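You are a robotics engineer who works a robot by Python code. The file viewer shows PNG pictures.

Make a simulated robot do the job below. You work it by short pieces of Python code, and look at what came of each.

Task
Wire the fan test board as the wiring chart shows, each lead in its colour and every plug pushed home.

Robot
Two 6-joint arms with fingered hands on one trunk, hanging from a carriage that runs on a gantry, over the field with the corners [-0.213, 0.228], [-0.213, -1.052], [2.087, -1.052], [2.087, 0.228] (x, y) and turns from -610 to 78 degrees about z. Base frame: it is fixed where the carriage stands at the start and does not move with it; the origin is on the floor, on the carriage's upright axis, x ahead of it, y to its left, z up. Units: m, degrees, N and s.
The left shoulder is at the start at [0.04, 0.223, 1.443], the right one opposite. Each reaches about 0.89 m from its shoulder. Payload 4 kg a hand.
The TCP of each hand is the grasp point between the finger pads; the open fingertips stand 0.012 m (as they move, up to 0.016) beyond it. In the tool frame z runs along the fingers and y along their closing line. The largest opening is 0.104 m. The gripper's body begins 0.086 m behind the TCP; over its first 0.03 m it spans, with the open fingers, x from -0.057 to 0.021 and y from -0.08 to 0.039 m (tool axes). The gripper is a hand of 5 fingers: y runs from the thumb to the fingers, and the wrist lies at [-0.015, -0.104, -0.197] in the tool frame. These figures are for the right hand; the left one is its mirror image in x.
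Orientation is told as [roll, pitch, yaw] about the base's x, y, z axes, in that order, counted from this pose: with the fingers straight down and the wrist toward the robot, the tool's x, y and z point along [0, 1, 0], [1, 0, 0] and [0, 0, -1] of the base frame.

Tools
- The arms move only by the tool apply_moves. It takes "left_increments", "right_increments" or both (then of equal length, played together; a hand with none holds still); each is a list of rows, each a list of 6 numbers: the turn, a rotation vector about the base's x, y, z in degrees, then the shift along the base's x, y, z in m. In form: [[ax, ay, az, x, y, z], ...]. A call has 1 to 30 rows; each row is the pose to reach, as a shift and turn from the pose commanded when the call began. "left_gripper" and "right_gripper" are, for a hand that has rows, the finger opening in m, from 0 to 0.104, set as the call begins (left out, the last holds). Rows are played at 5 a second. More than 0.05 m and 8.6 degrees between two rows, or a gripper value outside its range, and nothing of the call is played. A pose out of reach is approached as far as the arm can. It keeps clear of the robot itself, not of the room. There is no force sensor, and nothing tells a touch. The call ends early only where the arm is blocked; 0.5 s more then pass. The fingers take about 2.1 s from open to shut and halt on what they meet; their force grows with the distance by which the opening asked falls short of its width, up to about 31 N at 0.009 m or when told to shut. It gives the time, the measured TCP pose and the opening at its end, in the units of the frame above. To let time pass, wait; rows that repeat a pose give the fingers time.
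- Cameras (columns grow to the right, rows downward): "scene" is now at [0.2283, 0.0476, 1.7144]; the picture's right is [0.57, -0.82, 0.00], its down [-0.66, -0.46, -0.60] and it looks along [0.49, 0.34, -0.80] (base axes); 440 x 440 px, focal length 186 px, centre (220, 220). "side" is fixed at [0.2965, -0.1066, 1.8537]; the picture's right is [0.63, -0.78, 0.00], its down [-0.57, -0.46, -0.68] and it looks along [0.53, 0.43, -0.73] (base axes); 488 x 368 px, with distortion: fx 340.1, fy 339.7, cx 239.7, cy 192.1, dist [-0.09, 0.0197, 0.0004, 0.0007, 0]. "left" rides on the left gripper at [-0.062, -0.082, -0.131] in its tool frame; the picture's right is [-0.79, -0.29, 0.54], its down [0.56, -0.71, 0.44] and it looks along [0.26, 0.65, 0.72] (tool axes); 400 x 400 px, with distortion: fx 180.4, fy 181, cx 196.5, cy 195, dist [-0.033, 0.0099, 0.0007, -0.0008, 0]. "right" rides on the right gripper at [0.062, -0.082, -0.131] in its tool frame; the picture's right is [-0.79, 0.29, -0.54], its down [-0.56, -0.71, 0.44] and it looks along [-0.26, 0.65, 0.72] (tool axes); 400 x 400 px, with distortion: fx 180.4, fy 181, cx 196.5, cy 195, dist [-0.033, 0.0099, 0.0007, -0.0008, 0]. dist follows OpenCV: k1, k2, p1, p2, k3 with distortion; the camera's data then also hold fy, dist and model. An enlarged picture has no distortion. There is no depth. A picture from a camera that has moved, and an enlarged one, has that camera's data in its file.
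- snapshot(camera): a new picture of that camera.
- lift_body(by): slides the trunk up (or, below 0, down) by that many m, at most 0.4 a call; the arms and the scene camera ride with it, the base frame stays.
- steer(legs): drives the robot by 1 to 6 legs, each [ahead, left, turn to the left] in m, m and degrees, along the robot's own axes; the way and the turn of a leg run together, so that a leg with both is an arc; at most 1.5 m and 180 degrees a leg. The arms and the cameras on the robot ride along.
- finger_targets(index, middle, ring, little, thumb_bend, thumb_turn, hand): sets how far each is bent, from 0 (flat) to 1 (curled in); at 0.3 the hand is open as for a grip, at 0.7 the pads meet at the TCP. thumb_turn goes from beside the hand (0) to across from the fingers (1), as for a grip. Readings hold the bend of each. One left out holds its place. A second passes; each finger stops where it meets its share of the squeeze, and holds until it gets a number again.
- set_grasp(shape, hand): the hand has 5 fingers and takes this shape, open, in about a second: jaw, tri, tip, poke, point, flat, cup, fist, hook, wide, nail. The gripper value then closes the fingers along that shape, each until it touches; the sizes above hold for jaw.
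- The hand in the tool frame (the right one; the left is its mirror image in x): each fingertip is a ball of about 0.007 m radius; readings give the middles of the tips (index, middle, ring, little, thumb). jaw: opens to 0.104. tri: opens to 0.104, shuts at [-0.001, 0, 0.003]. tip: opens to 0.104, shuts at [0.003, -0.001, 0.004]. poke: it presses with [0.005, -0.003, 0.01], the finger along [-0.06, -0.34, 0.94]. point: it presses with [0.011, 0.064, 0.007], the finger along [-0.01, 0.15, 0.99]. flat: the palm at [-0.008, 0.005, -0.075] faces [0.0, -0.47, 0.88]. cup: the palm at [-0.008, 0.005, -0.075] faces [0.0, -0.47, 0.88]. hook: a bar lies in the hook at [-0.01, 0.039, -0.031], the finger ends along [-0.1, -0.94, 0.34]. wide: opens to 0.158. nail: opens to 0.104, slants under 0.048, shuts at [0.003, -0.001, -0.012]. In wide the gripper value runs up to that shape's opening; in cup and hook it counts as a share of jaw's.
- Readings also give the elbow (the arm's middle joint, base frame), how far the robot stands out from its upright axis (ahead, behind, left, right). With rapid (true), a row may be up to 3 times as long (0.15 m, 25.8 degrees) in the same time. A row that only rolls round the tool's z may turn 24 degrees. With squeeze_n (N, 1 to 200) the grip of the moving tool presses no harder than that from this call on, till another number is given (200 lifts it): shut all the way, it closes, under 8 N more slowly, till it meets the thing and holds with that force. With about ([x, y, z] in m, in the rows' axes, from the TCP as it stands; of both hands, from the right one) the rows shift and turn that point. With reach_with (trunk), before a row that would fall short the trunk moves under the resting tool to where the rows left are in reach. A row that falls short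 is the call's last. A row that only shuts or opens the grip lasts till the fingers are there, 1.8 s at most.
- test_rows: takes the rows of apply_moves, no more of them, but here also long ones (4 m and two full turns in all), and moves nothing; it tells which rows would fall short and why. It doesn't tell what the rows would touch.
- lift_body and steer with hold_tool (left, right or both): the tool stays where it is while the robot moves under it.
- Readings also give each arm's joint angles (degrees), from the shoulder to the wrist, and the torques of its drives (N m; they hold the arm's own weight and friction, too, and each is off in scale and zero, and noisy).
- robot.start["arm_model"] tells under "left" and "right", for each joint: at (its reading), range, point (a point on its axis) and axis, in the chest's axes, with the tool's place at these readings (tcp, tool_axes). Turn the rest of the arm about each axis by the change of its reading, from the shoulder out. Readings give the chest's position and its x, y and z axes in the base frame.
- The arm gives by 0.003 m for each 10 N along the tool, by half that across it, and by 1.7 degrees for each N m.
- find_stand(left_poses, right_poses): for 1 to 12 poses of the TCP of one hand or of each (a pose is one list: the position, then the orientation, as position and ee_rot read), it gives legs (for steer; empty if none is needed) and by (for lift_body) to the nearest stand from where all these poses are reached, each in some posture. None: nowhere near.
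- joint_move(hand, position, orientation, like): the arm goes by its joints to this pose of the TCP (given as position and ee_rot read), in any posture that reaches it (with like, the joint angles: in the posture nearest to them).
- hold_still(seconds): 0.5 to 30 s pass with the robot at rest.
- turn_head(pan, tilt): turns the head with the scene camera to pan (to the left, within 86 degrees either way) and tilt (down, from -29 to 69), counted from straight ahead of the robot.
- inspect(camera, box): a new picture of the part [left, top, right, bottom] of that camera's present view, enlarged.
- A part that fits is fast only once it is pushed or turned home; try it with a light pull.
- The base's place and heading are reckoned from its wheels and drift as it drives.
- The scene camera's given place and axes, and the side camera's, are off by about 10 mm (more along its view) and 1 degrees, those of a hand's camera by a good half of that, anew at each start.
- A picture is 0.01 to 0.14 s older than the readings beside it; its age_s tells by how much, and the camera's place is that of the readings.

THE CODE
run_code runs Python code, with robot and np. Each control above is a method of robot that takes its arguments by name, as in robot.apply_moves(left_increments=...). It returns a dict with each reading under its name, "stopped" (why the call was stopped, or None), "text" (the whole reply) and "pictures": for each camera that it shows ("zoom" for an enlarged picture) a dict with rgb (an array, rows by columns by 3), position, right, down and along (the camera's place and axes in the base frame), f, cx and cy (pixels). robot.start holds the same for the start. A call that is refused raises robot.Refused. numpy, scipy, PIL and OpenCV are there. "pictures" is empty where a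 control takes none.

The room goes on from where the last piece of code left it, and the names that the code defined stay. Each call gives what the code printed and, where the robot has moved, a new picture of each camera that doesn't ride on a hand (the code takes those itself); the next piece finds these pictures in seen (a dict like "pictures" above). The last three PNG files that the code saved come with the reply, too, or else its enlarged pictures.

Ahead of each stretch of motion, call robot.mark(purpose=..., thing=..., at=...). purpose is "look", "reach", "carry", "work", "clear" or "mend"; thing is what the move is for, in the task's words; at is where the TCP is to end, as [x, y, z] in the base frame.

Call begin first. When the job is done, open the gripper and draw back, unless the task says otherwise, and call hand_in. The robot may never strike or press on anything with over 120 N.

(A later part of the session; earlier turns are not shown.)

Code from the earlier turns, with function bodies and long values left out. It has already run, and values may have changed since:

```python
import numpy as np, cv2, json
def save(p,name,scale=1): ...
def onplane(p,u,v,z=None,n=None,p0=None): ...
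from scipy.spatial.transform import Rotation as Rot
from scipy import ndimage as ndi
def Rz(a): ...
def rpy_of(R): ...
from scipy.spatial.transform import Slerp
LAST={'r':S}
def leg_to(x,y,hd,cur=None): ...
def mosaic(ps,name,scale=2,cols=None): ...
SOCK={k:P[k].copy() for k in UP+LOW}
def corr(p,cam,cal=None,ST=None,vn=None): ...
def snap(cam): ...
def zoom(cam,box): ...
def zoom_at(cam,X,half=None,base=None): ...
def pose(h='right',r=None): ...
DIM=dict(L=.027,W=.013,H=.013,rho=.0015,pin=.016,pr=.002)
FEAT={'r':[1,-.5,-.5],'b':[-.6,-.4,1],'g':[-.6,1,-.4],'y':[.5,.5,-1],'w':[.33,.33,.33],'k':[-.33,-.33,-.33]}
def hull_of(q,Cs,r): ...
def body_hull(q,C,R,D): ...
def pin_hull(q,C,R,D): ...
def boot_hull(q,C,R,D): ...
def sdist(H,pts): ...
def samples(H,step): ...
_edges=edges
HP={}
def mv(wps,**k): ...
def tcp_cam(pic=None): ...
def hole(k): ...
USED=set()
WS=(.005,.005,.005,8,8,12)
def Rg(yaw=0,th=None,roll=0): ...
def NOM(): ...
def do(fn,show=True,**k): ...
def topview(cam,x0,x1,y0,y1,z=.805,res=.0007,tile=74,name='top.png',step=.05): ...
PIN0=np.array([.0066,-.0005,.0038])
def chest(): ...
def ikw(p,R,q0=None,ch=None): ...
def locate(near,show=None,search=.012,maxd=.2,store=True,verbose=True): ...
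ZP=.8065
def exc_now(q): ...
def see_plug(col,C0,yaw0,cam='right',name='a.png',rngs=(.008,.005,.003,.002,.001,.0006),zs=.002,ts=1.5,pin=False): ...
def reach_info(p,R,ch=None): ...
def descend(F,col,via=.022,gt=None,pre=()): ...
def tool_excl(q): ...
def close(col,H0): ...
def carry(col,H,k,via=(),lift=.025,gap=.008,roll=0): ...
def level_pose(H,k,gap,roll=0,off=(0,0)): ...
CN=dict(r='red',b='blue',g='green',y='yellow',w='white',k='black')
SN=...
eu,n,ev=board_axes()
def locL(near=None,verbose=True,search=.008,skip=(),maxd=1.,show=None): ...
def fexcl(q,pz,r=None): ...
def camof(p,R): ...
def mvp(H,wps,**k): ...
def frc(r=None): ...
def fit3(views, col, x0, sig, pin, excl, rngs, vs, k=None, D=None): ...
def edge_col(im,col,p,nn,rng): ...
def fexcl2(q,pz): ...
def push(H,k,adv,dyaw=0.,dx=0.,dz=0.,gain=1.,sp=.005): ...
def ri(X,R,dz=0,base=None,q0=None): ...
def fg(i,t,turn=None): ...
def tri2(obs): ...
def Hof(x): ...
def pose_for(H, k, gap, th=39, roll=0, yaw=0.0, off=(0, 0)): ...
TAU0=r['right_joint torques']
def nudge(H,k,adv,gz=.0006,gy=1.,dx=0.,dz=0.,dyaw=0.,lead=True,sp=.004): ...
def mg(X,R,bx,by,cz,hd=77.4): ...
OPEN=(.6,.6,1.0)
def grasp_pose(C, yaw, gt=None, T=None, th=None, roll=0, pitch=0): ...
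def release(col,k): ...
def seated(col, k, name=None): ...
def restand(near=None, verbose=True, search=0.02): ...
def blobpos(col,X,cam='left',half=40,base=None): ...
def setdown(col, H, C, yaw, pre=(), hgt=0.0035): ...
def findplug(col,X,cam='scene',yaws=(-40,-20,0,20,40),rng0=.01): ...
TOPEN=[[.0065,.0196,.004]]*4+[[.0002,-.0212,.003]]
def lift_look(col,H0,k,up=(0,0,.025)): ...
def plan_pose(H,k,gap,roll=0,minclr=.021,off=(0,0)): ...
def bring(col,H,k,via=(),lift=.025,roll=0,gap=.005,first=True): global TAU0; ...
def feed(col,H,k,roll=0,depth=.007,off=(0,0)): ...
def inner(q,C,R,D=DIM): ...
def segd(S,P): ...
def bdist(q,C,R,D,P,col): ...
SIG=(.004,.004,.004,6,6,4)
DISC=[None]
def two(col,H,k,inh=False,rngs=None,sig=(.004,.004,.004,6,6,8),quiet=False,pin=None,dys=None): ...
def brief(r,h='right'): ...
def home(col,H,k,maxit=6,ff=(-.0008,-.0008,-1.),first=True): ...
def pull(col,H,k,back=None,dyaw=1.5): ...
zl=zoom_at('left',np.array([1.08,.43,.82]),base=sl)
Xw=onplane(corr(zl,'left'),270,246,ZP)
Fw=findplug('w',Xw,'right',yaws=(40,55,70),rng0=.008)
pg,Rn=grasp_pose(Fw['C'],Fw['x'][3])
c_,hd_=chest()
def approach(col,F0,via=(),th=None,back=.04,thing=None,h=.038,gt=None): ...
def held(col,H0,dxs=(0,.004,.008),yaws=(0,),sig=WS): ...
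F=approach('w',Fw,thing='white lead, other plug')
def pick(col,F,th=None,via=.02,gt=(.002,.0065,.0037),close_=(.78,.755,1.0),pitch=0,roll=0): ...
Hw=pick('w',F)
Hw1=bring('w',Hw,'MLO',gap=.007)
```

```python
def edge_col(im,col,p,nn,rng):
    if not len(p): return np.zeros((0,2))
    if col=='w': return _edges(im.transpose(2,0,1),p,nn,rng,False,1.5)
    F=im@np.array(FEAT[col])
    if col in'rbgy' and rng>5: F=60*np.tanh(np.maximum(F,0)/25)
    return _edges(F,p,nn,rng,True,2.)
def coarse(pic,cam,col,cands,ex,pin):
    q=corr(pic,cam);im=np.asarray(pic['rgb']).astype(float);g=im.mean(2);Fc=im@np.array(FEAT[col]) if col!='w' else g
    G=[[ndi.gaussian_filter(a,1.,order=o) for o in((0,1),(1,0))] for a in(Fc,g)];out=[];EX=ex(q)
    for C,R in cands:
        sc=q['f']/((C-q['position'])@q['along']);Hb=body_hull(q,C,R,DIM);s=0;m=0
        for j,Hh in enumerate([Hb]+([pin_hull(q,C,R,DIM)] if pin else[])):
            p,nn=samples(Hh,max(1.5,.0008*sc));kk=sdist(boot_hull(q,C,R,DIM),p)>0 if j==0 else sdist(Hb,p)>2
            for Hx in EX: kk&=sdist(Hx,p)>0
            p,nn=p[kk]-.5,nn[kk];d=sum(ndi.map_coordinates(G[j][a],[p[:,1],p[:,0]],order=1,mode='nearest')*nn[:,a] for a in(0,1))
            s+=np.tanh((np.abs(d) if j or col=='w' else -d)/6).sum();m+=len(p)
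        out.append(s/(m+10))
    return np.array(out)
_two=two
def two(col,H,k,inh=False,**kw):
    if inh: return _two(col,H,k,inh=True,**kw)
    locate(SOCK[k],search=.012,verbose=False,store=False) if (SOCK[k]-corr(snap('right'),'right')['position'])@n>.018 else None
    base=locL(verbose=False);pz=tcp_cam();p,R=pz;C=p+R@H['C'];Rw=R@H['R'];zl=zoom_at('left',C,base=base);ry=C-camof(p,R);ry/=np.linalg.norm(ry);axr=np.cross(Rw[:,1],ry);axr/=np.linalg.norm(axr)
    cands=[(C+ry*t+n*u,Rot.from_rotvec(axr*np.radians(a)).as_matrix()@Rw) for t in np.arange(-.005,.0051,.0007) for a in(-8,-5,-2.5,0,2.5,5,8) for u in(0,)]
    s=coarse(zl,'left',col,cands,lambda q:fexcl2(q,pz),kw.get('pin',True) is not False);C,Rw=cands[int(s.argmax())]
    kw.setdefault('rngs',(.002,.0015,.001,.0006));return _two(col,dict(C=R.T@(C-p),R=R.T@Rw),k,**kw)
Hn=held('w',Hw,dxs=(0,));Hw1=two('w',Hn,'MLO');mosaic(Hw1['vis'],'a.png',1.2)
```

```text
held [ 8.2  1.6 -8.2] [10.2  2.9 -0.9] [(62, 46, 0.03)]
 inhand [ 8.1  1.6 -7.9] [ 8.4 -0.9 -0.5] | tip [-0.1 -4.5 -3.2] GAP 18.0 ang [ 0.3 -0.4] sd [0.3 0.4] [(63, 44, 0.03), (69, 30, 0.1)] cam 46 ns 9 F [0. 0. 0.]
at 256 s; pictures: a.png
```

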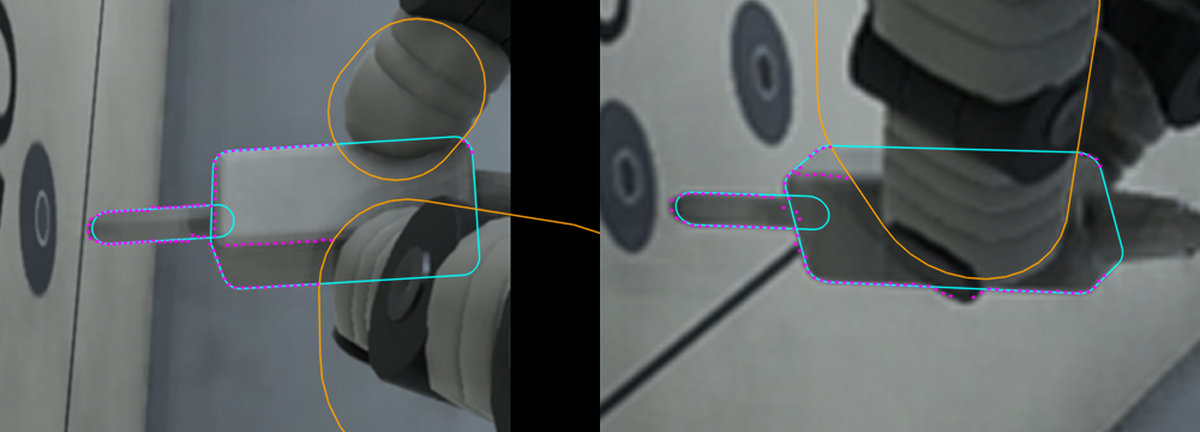

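```python
def feed(col,H,k,roll=0,depth=.009,off=(0,.0002)):
    p,R=H['pz'];g=max(min(-H['d'][1],.004)*.6,.0012);p1,R1,th,clr=plan_pose(H,k,g,roll,off=off);pit=np.degrees(np.arcsin((R1@H['R'][:,1])[2]))
    robot.mark(purpose='work',thing='%s lead, push plug into %s'%(CN[col],SN[k]),at=(p1+n*(g+.0135)).round(3).tolist())
    w=[(p1,R1,.003)];x=H['x'].copy();x[1]-=.0005
    if abs(pit)>3.5: w+=[(p1+n*(g+.004),R1,.003),(p1+n*(g+.007)+ev*.0007*pit,R1,.003)];x[4]-=pit*.8
    else: w+=[(p1+n*(g+.001),R1,.003),(p1+n*(g+depth)+ev*.0006*pit,R1,.005)]
    r=mvp(H,w);return two(col,Hof(x),k,inh=True,sig=SIG)
def insert(col,H,k,roll=0,rel_=True):
    if np.hypot(H['d'][0],H['d'][2])>.005 or abs(H['ang'][0])>4:
        p1,R1,th,clr=plan_pose(H,k,.003,roll);r=mvp(H,[(p1,R1,.008)]);global TAU0;TAU0=r['right_joint torques'];H=two(col,H,k)
    H=feed(col,H,k,roll);V=list(H['vis'])
    if H['gap']>.0122: print('NOT IN');mosaic(V,'a.png',1.3);return H,False
    H=home(col,H,k);V=list(H['vis'])
    if H['gap']>.0007: print('NOT HOME');mosaic(V,'a.png',1.3);return H,False
    if frc()[1]<9.5:
        r=nudge(H,k,.003,gy=0,gz=0,lead=False,sp=.003);H=two(col,H,k,inh=True,sig=SIG);V=list(H['vis'])
    H2=pull(col,H,k);mosaic(V+H2['vis'],'a.png',1.,2);ok=H2['gap']<(.0013 if col in'wk' else .0008)
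    if ok and rel_: release(col,k)
    return H2,ok
def pull(col,H,k,back=None,dyaw=1.5):
    p,R=H['pz'];robot.mark(purpose='work',thing='%s lead, light pull on the plug in %s'%(CN[col],SN[k]),at=(p-n*.004).round(3).tolist())
    back=back or float(np.clip(.00095*frc()[1]+.0028,.009,.016))
    Rr=Rz(dyaw);r=mvp(H,[(hole(k)+Rr@(p-hole(k))-n*back+ev*.0008,Rr@R,.006)])
    return two(col,Hof(H['x']+[0,.0018,0,-1.5,0,0]),k,inh=True,sig=SIG)
Hx,ok=insert('w',Hw1,'MLO',rel_=False);print(ok)
```

```text
t 257.7  [0.9976, 0.4934, 0.8698] [36.1, 7.8, -19.1] chest 1.339
  off mm [ 1.  -5.3 -2. ] deg [-0.17  0.08 -0.28] rows 6
 inhand [ 8.   1.2 -7.8] [ 9.8 -0.6 -0.8] | tip [-0.1  6.2  0.1] GAP 7.3 ang [1.2 0.3] sd [0.6 0.4] [(62, 0, 0.03), (66, 0, 0.13)] cam 36 ns 8 F [ 0.3  4.1 -1.2]
t 259.1  [0.9953, 0.5033, 0.8696] [36.0, 7.6, -21.5] chest 1.338
  off mm [ 0.1 -6.3 -1.2] deg [-0.25  0.03 -0.29] rows 5
 inhand [ 8.8  0.1 -7.6] [11.3  0.4 -1. ] | tip [-0.1 13.8  0.3] GAP -0.3 ang [0.4 1.2] sd [0.8 0.6] [(46, 0, 0.05), (40, 0, 0.05)] cam 24 ns 6 F [-1.1 11.5 -3.4]
t 260.2  [0.9951, 0.4991, 0.8708] [36.6, 7.8, -19.7] chest 1.339
  off mm [-1.3  7.5 -1.2] deg [0.52 0.05 0.05] rows 4
 inhand [ 8.8  1.9 -8.3] [ 8.6 -1.5  0.4] | tip [ 0.1 13.5  0.1] GAP 0.0 ang [-0.8 -0.1] sd [0.8 0.5] [(54, 0, 0.05), (49, 0, 0.12)] cam 31 ns 7 F [-0.9 -4.6  2.5]
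True
at 260 s; pictures: scene, side, a.png
```

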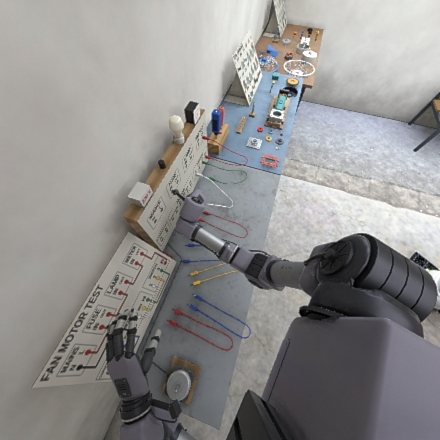

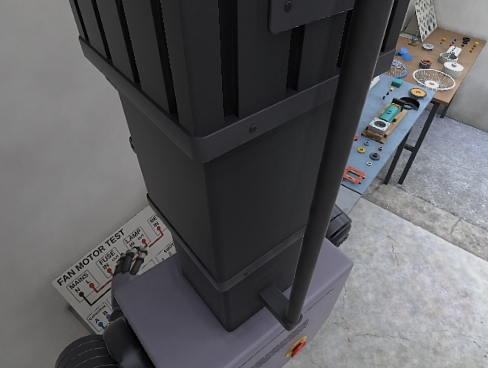

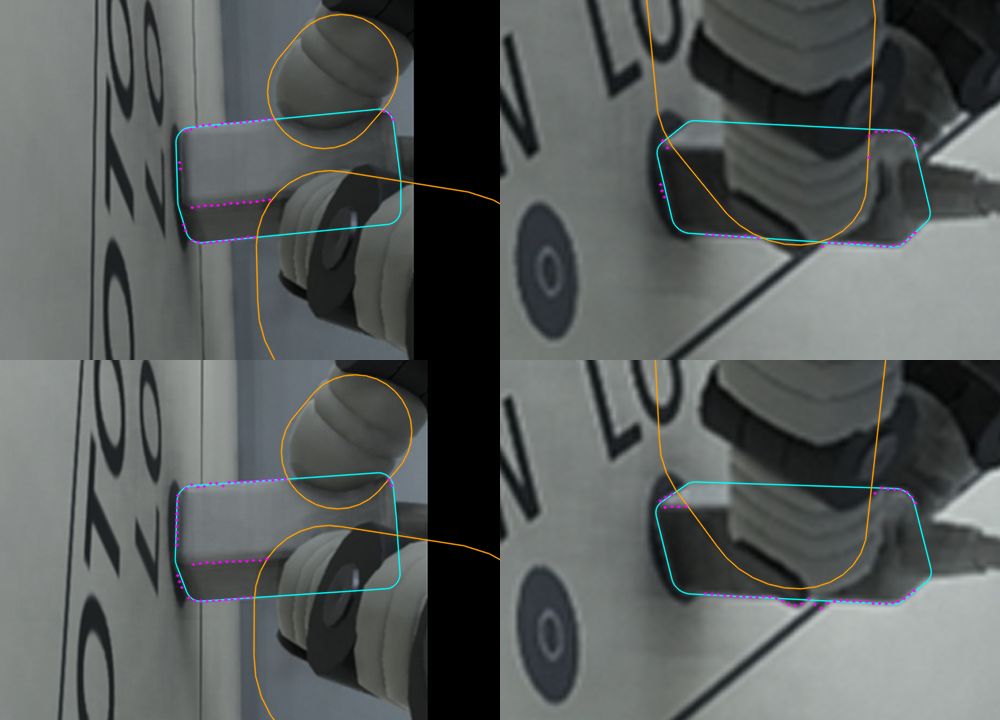

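```python
release('w','MLO')
Fg=findplug('g',[1.205,.455],'left',yaws=(-10,5))
F=approach('g',Fg,via=[[1.10,.44,.91],[1.185,.415,.895]],thing='green lead, other plug',h=.045)
seated('w','MLO');Fs=seated('w','S1')
mosaic([F['vis'][0],snap('right'),Fs['vis'][0]],'a.png',1.1)
```

```text
t 261.4 [0.6, 1.0, 1.0, 1.0, 0.59, 1.0] [0.0069, 0.0217, 0.0043] [0.0001, -0.0218, 0.0031]
found [1.2059 0.4598 0.8063] [-8.2 -0.7  3. ] [(87, 0, 0.13)]
t 264.0  [1.2001, 0.4244, 0.8491] [35.0, 7.7, -18.6] chest 1.338
  off mm [0.1 0.7 0.3] deg [-0.24  0.19  0.09] rows 11
plug [1.2028 0.4558 0.8047] [-6.6 -0.   0.7] [(83, 0, 0.02)]
MLO seated gap -1.61 [-0.  -0.3  1.2] [(120, 0, 0.12)]
S1 seated gap -1.51 [-0.   0.3  7.5] [(104, 0, 0.09)]
at 264 s; pictures: scene, side, a.png
```

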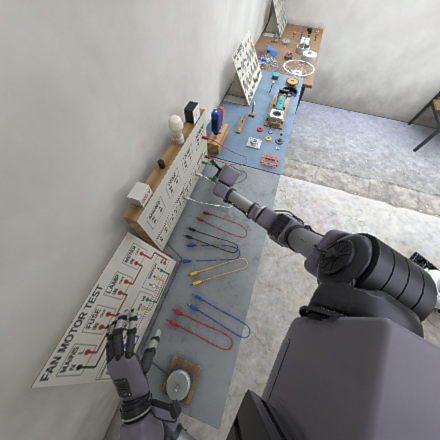

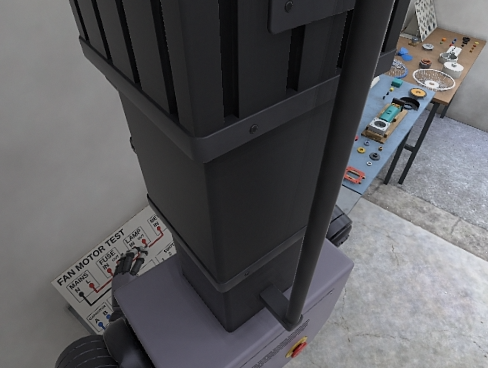

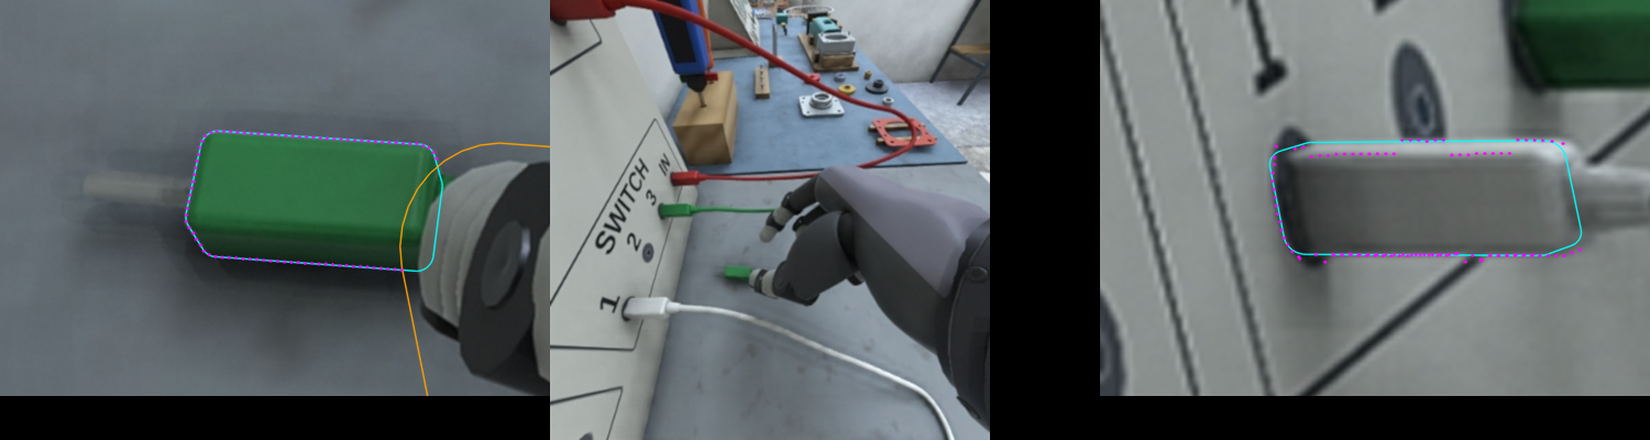

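```python
def seated(col,k,name=None):
    base=locL(verbose=False);C=hole(k)-n*(DIM['L']/2+.0003);zl=zoom_at('left',C,base=base);best=None;DISC[0]=k
    for ro in(0,-22,22,45):
      for dy in((0,-.002) if col in'wk' else(0,)):
        F=fit3([(zl,'left')],col,np.r_[C+n*dy,0,0,ro],(.003,.004,.003,1.5,3,30),False,None,(.001,.001,.0006) if col in'wk' else(.003,.002,.001,.0006),[.0001],k)
        if best is None or F['score']>best['score']: best=F
    F=best;DISC[0]=None;gap=-(F['C']+F['R'][:,1]*DIM['L']/2-hole(k))@n;print(k,'seated gap %.2f'%(gap*1000),F['x'][3:].round(1),F['rr']);return F
seated('w','MLO');seated('w','S1')
def bias(H): return Hof(np.r_[H['x'][:2],min(H['x'][2],-.0078),H['x'][3:]])
Hg=pick('g',F)
Hg1=bring('g',bias(Hg),'HI',gap=.007,lift=.03,via=[([1.19,.44,.89],),([1.11,.45,.89],)])
mosaic([Hg['vis'][0]]+Hg1['vis'],'a.png',1.2)
```

```text
MLO seated gap 1.04 [-0.1  0.2  1. ] [(120, 0, 0.12)]
S1 seated gap 1.11 [-0.2  0.3  6.3] [(98, 0, 0.03)]
t 265.5  [1.1991, 0.4465, 0.8102] [35.1, 7.3, -17.0] chest 1.338
  off mm [-0.2 -0.   0. ] deg [-0.27 -0.23  0.09] rows 5
open [ 0.4  2.7 -6.9] [0.3 1.1 0.6] [(89, 43, 0.03)]
t 266.7 [0.56, 1.0, 1.0, 1.0, 0.77, 1.0] [0.0076, 0.0229, 0.0058] [0.0016, 0.0056, -0.0019]
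held [12.9  1.8 -6.4] [14.4  1.4  9.7] [(51, 46, 0.04)]
th 40.5 clr 21 [ 40.   8. -24.]
t 269.2  [1.0727, 0.482, 0.8635] [39.4, 8.7, -24.4] chest 1.338
  off mm [-0.3 -2.7 -4.7] deg [-0.21  0.42 -0.02] rows 10
held [17.7  2.4 -6.9] [12.1  3.7 -0.2] [(48, 47, 0.02)]
 inhand [16.6  1.9 -4.8] [10.3  0.1 -1.1] | tip [ 4.9 -8.9 -1.1] GAP 22.3 ang [-4.2  4.3] sd [0.4 0.5] [(48, 46, 0.06), (60, 28, 0.16)] cam 50 ns 6 F [0. 0. 0.]
at 269 s; pictures: scene, side, a.png
```

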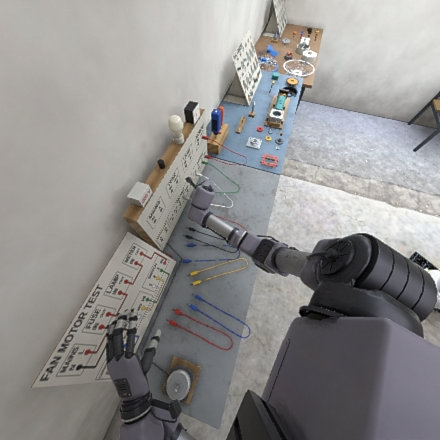

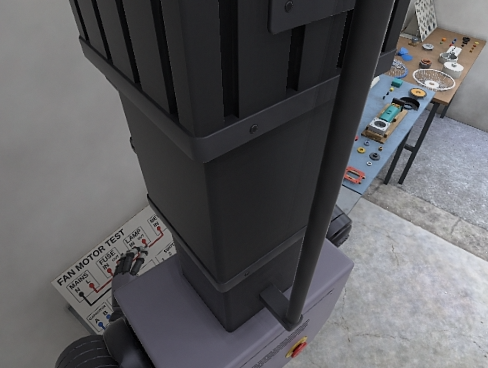

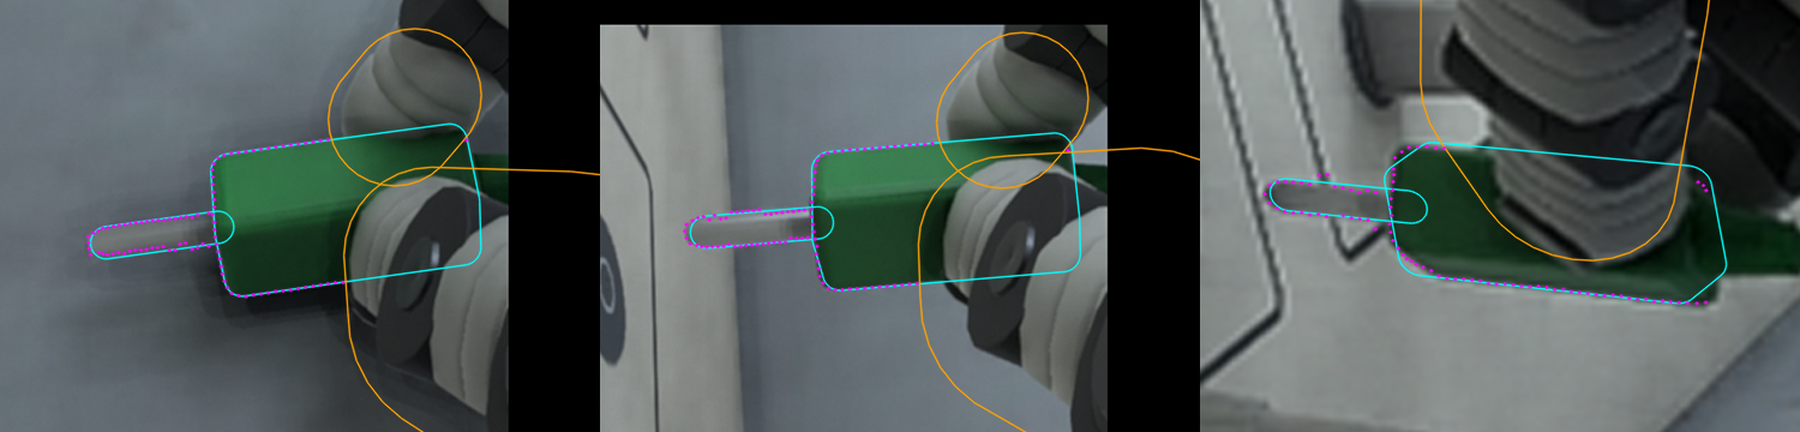

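```python
print(LAST['r']['right_bend'],LAST['r']['right_fingertips'][0],LAST['r']['right_fingertips'][4])
def two_r(col,H,k,rolls=(0,15,30,-15)):
    best=None
    for ro in rolls:
        x=H['x'].copy();x[5]+=ro;G=_two(col,Hof(x),k,quiet=True,rngs=(.002,.0015,.001,.0006),sig=(.004,.004,.004,6,6,10))
        if best is None or G['W']['score']>best['W']['score']: best=G
    return _two(col,best,k,rngs=(.001,.0006))
Hg1=two_r('g',Hg1,'HI');mosaic(Hg1['vis'],'a.png',1.4)
```

```text
[0.52, 1.0, 1.0, 1.0, 0.79, 1.0] [0.0079, 0.0283, 0.0063] [0.0061, 0.009, -0.0024]
 inhand [17.   1.9 -5. ] [10.7  0.  34.4] | tip [ 5.  -8.9 -1.3] GAP 22.3 ang [-3.7  4.3] sd [0.4 0.4] [(47, 46, 0.03), (61, 29, 0.05)] cam 50 ns 6 F [0. 0. 0.]
at 269 s; pictures: a.png
```

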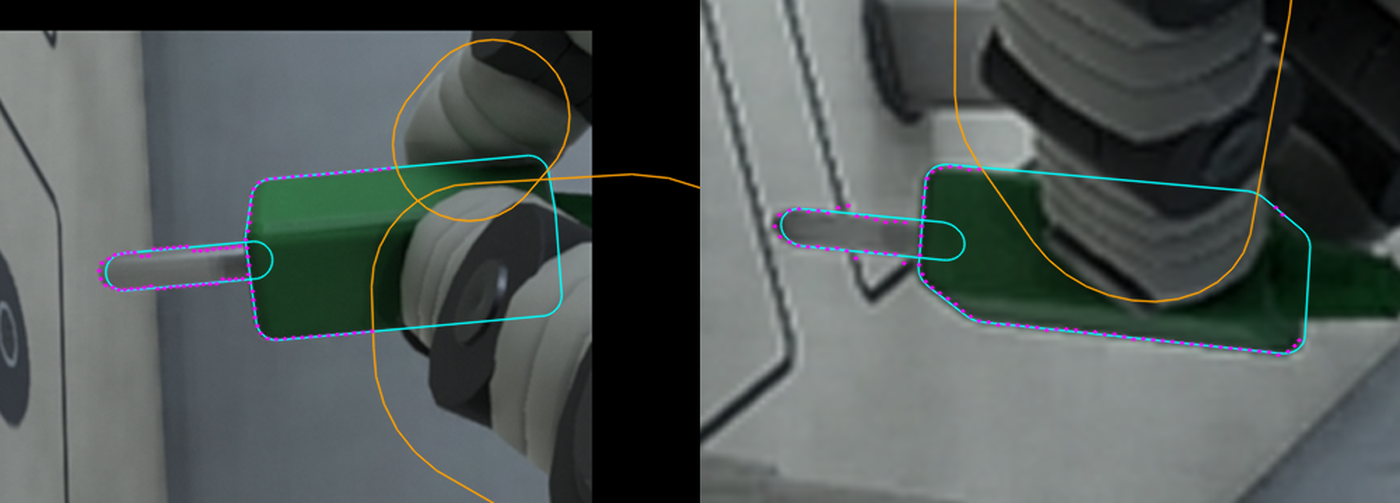

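```python
Hx,ok=insert('g',Hg1,'HI',rel_=False);print(ok,LAST['r']['right_bend'])
```

```text
t 270.2  [1.07, 0.4862, 0.8663] [37.7, 8.5, -21.1] chest 1.338
  off mm [ 0.5 -2.4 -0.8] deg [-0.16  0.49 -0.19] rows 3
 inhand [17.   1.9 -5. ] [10.5 -0.1 34.6] | tip [ 0.5 -2.4  0.3] GAP 15.9 ang [-0.4  2.6] sd [0.4 0.4] [(47, 46, 0.03), (62, 29, 0.05)] cam 44 ns 6 F [0. 0. 0.]
t 271.5  [1.0685, 0.4956, 0.8672] [37.4, 7.7, -20.8] chest 1.338
  off mm [-1.  -4.9 -1.7] deg [-0.47 -0.19 -0.11] rows 5
 inhand [17.6  0.9 -5.2] [12.3 -1.3 34.6] | tip [-0.1  6.   0.1] GAP 7.5 ang [1.8 0.9] sd [0.6 0.5] [(48, 0, 0.04), (63, 0, 0.1)] cam 35 ns 6 F [ 0.1  5.1 -1.7]
t 273.0  [1.0673, 0.5039, 0.8662] [37.1, 7.6, -24.3] chest 1.338
  off mm [-0.2 -8.7 -1.7] deg [-0.55  0.2  -0.74] rows 6
 inhand [19.5 -1.7 -4.8] [15.5  0.7 33.8] | tip [-0.1  8.8  0.3] GAP 4.7 ang [1.7 2.5] sd [0.7 0.5] [(45, 0, 0.03), (61, 0, 0.11)] cam 23 ns 4 F [-0.2 14.  -3.1]
t 274.3  [1.0662, 0.5082, 0.8682] [37.3, 7.9, -25.5] chest 1.34
  off mm [-1.   1.1 -0.8] deg [ 0.18  0.34 -0.08] rows 3
 inhand [20.3 -1.8 -5.9] [15.6 -2.5 33.5] | tip [-0.  13.4 -0.1] GAP 0.1 ang [ 0.3 -0.5] sd [0.9 0.6] [(37, 0, 0.04), (63, 0, 0.06)] cam 16 ns 0 F [-2.   8.9 -0.7]
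t 275.2  [1.0663, 0.5085, 0.8685] [37.0, 7.7, -25.8] chest 1.339
  off mm [-0.6 -5.5 -1.2] deg [-0.38  0.03 -0.29] rows 3
 inhand [20.2 -2.2 -5.7] [15.6 -1.8 33. ] | tip [-0.  13.1  0. ] GAP 0.4 ang [0.1 0. ] sd [0.9 0.6] [(37, 0, 0.04), (62, 0, 0.08)] cam 16 ns 0 F [-1.2 12.3 -1.8]
t 276.3  [1.0677, 0.5057, 0.8696] [37.9, 8.1, -23.5] chest 1.338
  off mm [ 0.3  9.6 -0.6] deg [ 0.74 -0.05  0.63] rows 5
 inhand [19.3 -0.  -6.4] [11.6 -5.1 33.2] | tip [ 0.3 13.3 -0.4] GAP 0.2 ang [-1.8 -2.6] sd [0.8 0.6] [(43, 0, 0.04), (63, 0, 0.09)] cam 24 ns 5 F [-1.5 -2.8  2.6]
True [0.5, 1.0, 1.0, 1.0, 0.81, 1.0]
at 276 s; pictures: scene, side, a.png
```

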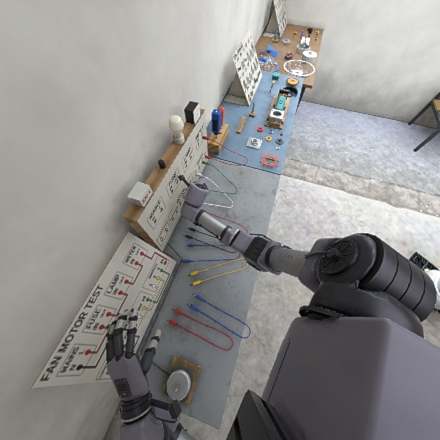

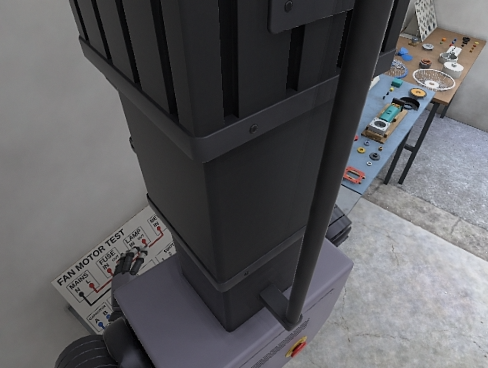

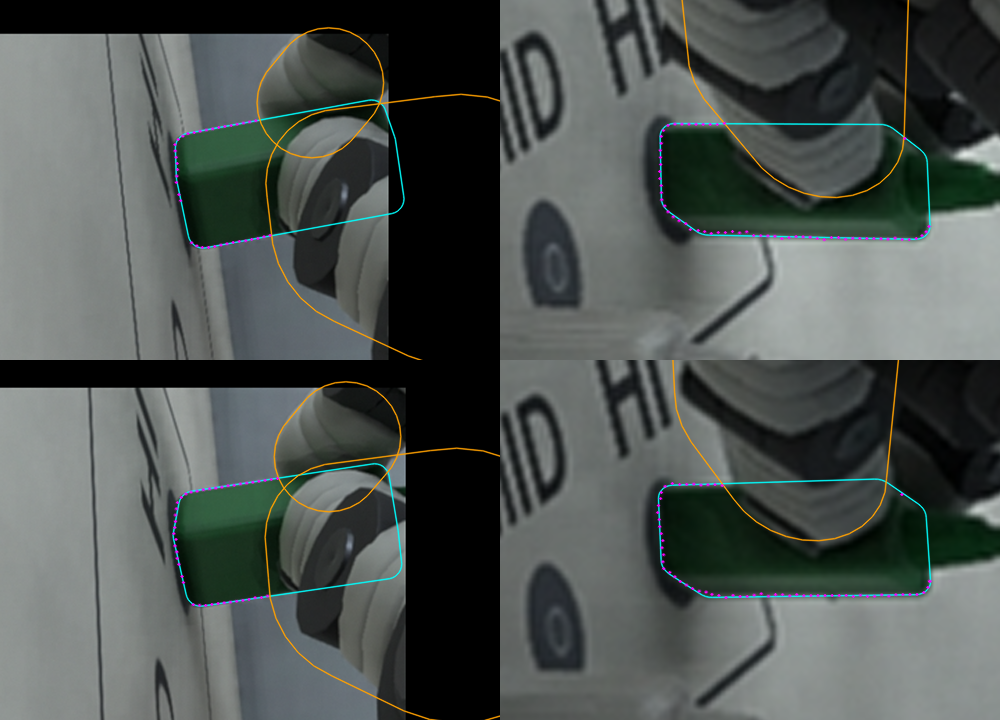

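```python
def release(col,k):
    robot.mark(purpose='clear',thing='%s lead, plug in %s'%(CN[col],SN[k]),at=(pose()[0]-pose()[1][:,2]*.05).round(3).tolist());USED.add(k);COL[k]=col
    b=LAST['r']['right_bend'];i=min(.6,b[0]-.02);return fg(round(i,3),.6 if i>.57 else .65,1.)
COL={'SI':'r','TO':'r','S3':'g','S1':'w','MLO':'w'}
_fe=fexcl2
def fexcl2(q,pz):
    ex=_fe(q,pz);c=q['position']
    if np.linalg.norm(c-pz[0])>.25:
        for k in USED:
            if SOCK[k][0]<pz[0][0]-.005 and SOCK[k][0]>pz[0][0]-.2 and abs(SOCK[k][2]-pz[0][2])<.06:
                h=hole(k);ex+=[hull_of(q,np.array([h-n*.006,h-n*.022]),.0088),hull_of(q,np.array([h-n*.028,h-n*.04,h-n*.075-ev*.005]),np.array([.0048,.0035,.005]))]
    return ex
plan_pose.__defaults__=(0,.025,(0,0))
release('g','HI')
Fy=findplug('y',[.704,.356],'scene',yaws=(37,))
for bx in(.29,.31,.33,.35):
  for cz in(1.31,1.34,1.37):
    print(bx,cz,[mg(X_,R_,bx,.045,cz) for X_,R_ in[([.708,.348,.81],Rg(37)),([.72,.34,1.05],Rg(30)),([.95,.40,1.03],Rg(10)),([1.04,.505,.868],Rg(-10,38)),([.70,.335,.81],Rg(60)),([.70,.335,.81],Rg(85)),([.72,.35,.81],Rg(100))]])
mosaic([Fy['vis'][0]],'a.png',.6)
```

```text
t 277.5 [0.47, 1.0, 1.0, 1.0, 0.65, 1.0] [0.0091, 0.0366, 0.005] [0.0005, -0.0151, 0.0034]
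found [0.7044 0.3543 0.8064] [37.5 -0.1 -5.4] [(67, 0, 0.4)]
0.29 1.31 [30, -1, -1, 35, 29, 34, 46]
0.29 1.34 [35, -1, 33, 26, 33, 40, 51]
0.29 1.37 [31, 1, 37, 13, 31, 42, 54]
0.31 1.31 [28, -1, -1, 41, 27, 32, 42]
0.31 1.34 [34, -1, 30, 33, 32, 37, 48]
0.31 1.37 [32, -1, 33, 23, 32, 42, 54]
0.33 1.31 [27, -1, -1, 46, 25, 30, 39]
0.33 1.34 [30, -1, 27, 39, 31, 35, 45]
0.33 1.37 [29, -1, 31, 30, 34, 41, 51]
0.35 1.31 [26, -1, -1, 46, 24, 28, 37]
0.35 1.34 [26, -1, 24, 43, 29, 33, 42]
0.35 1.37 [26, -1, 28, 35, 35, 39, 48]
at 277 s; pictures: scene, side, a.png
```

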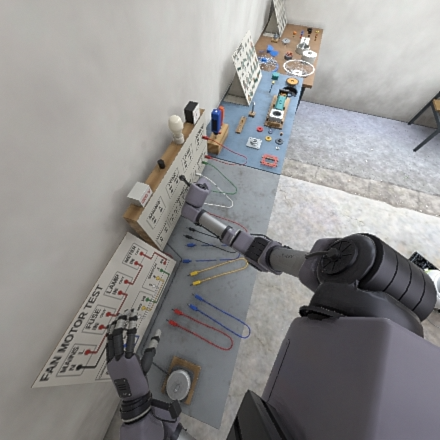

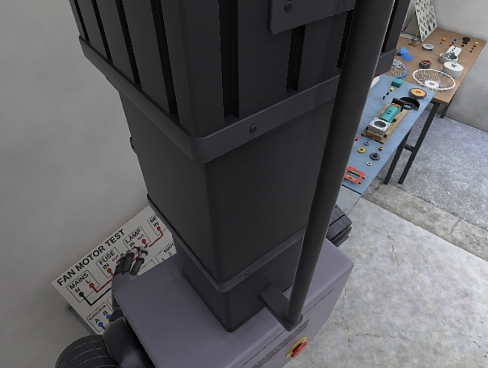

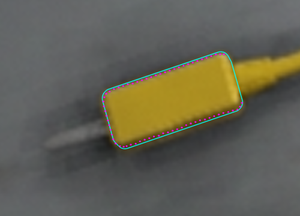

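```python
pg,Rn=grasp_pose(Fy['C'],Fy['x'][3],T=TOPEN);pa=pg-Rn[:,2]*.06;p,R=tcp_cam();bx=.32;sh=LAST['r']['robot x, y, heading'][0]-bx
robot.mark(purpose='reach',thing='yellow lead, right plug',at=pg.round(3).tolist())
r=mv([(p-R[:,2]*.045+[.012,0,0],R,.02),(pa+[sh,0,.012],Rn,.04)])
r=do('steer',legs=[leg_to(bx,.045,77.4)]);restand()
fg(*OPEN)
_=topview('side',.62,1.32,.08,.53,res=.0006,name='a.png')
sr=snap('right');save(sr,'b.png',1.5)
```

```text
t 280.3  [0.8775, 0.3164, 0.8726] [35.1, 7.4, 27.2] chest 1.338
  off mm [-1.4 -1.  -0.5] deg [-0.08 -0.26  0.16] rows 12
t 282.0  [0.7309, 0.3221, 0.8733] [35.2, 7.6, 27.8] chest 1.338
stand 5 [-0.2 -0.1] -0.07 n 11 14 cost 3.0 [ 0.7 -0.1 -0.6] [-1.4 -0.2 -0. ]
t 283.5 [0.6, 1.0, 1.0, 1.0, 0.59, 1.0] [0.0073, 0.0195, 0.0037] [0.0001, -0.0217, 0.0025]
at 283 s; pictures: scene, side, a.png, b.png
```

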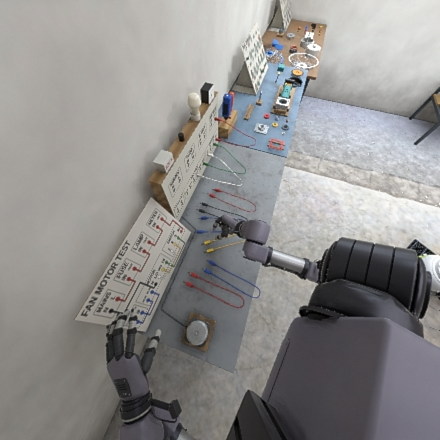

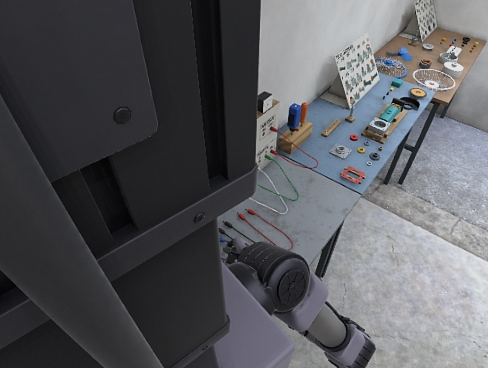

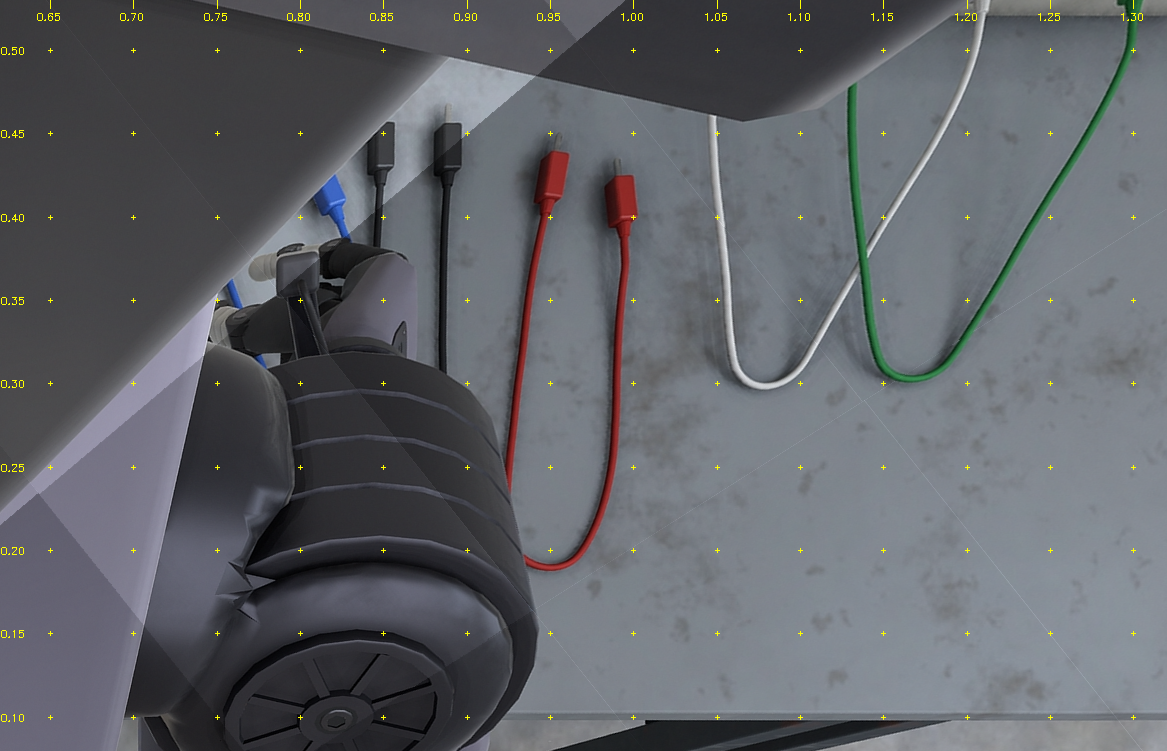

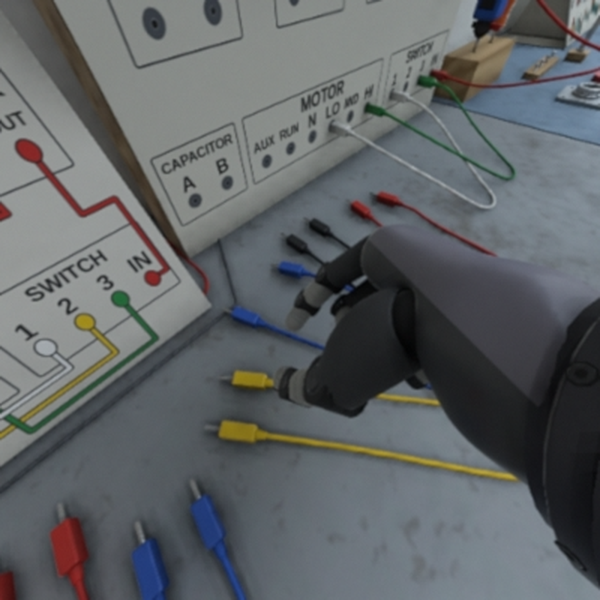

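```python
def look(col,F0):
    z=zoom_at('right',F0['C']);HP['pose']=tcp_cam(z)
    F=fit3([(z,'right')],col,F0['x'],(.02,.02,.002,15,1.5,1.5),False,exc_now,(.006,.004,.003,.002,.001,.0006),[.0001]);print('plug',F['x'][:3].round(4),F['x'][3:].round(1),F['rr']);return F
Fy['x'][4:]=0;F=look('y',Fy)
Hy=pick('y',F)
robot.mark(purpose='carry',thing='yellow lead, plug to MOTOR MID',at=(hole('MID')-n*.04).round(3).tolist())
p,R=tcp_cam();print(mg([.68,.37,.96],R,.32,.045,1.338))
r=mv([(p+[0,0,.025],R,.018),(np.array([.68,.37,.96]),R,.04)])
r=do('lift_body',by=.14)
zs=zoom_at('scene',np.array([.78,.3,.83]),half=55);sr=snap('right');mosaic([Hy['vis'][0],zs,snap('left')],'a.png',1.2)
```

```text
plug [0.7059 0.3536 0.8054] [37.5  0.  -0.6] [(88, 0, 0.01)]
t 284.8  [0.71, 0.3447, 0.8103] [35.2, 7.6, 26.8] chest 1.339
  off mm [-1.   0.3 -0.2] deg [-0.09 -0.04 -0.23] rows 5
open [ 0.6  4.5 -6.9] [ 0.3  0.8 -0.3] [(89, 42, 0.02)]
t 286.1 [0.56, 1.0, 1.0, 1.0, 0.75, 1.0] [0.0073, 0.0237, 0.0062] [0.0029, 0.005, -0.0027]
held [12.1  1.4 -4.8] [15.3  1.1  6.3] [(49, 46, 0.02)]
8
t 288.0  [0.6801, 0.3692, 0.9582] [35.1, 7.5, 26.8] chest 1.339
  off mm [ 0.3 -1.3 -1.8] deg [-0.46 -0.05 -0.09] rows 7
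t 290.6  [0.68, 0.3692, 1.0965] [35.1, 7.5, 26.8] chest 1.479
at 291 s; pictures: scene, side, a.png
```

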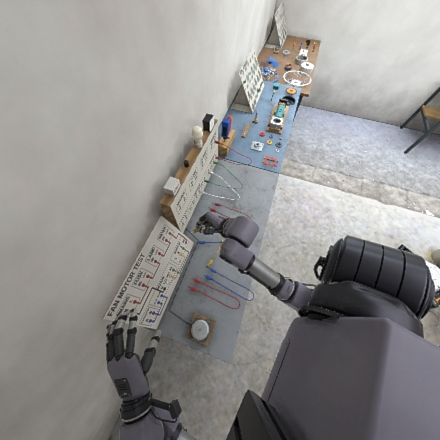

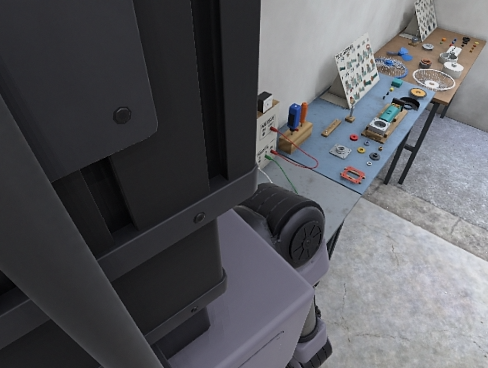

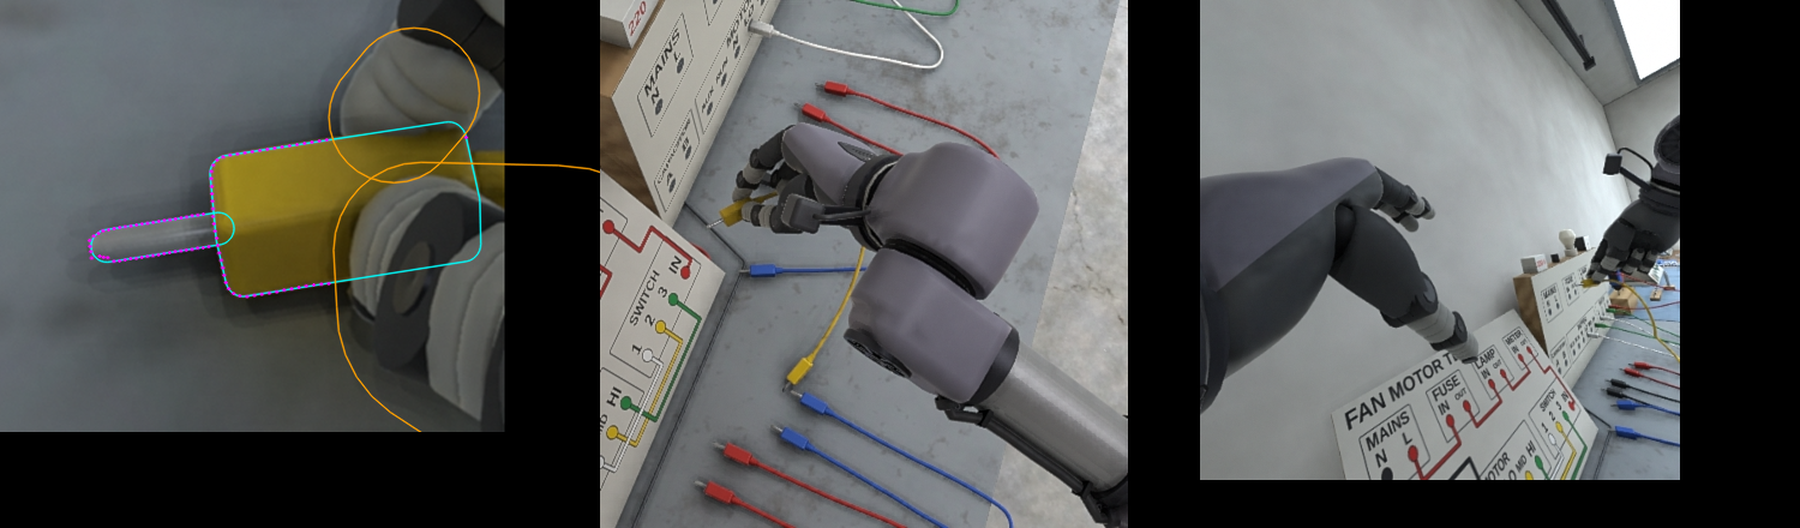

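```python
Hy=held('y',Hy,dxs=(0,.004),yaws=(0,-5))
pa,Ra,th,clr=plan_pose(Hy,'MID',.007);print(th,mg([.94,.41,1.02],Ra,.32,.045,1.479),mg(pa+n*.025,Ra,.32,.045,1.36))
p,R=tcp_cam();Rm=Slerp([0,1],Rot.from_matrix([R,Ra]))(.5).as_matrix()
r=mv([(np.array([.81,.39,1.08]),Rm,.04),(np.array([.94,.41,1.03]),Ra,.04)])
r=do('lift_body',by=-.12)
Hy=held('y',Hy,dxs=(0,))
Hy1=bring('y',Hy,'MID',gap=.009,first=False,via=[([1.02,.44,.90],)])
Hy1=two_r('y',Hy1,'MID',rolls=(0,20,35))
zs=zoom_at('scene',np.array([.78,.36,.81]),half=55);mosaic(Hy1['vis']+[zs],'a.png',1.2)
```

```text
held [15.3  1.6 -4.4] [13.7  4.  -1.1] [(50, 46, 0.04)]
42.25 43 30
t 292.8  [0.94, 0.4102, 1.03] [41.4, 8.8, -23.2] chest 1.479
  off mm [ 0.2 -0.6  0. ] deg [-0.06  0.14  0.37] rows 9
t 295.1  [0.9385, 0.4119, 0.9098] [41.4, 8.8, -23.3] chest 1.359
held [15.7  1.8 -5.1] [14.   2.3  0.1] [(51, 47, 0.02)]
th 42.25 clr 25 [ 42.   9. -24.]
t 296.8  [1.0301, 0.4819, 0.8644] [41.4, 8.9, -24.1] chest 1.359
  off mm [ 1.4 -1.7  0.4] deg [-0.02  0.23 -0.28] rows 7
held [16.   1.7 -5.4] [14.   2.8  0.2] [(50, 47, 0.03)]
 inhand [15.7  1.5 -4.8] [17.9  9.9 -1.4] | tip [-1.2 -9.3  5. ] GAP 22.2 ang [ 3.9 16. ] sd [0.5 0.7] [(50, 47, 0.03), (27, 28, 0.27)] cam 54 ns 5 F [0. 0. 0.]
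 inhand [15.8  1.5 -4.9] [18.1 10.2 -1.3] | tip [-1.2 -9.3  5. ] GAP 22.2 ang [ 4.1 16.2] sd [0.5 0.7] [(50, 47, 0.03), (31, 29, 0.29)] cam 54 ns 5 F [0. 0. 0.]
at 297 s; pictures: scene, side, a.png
```

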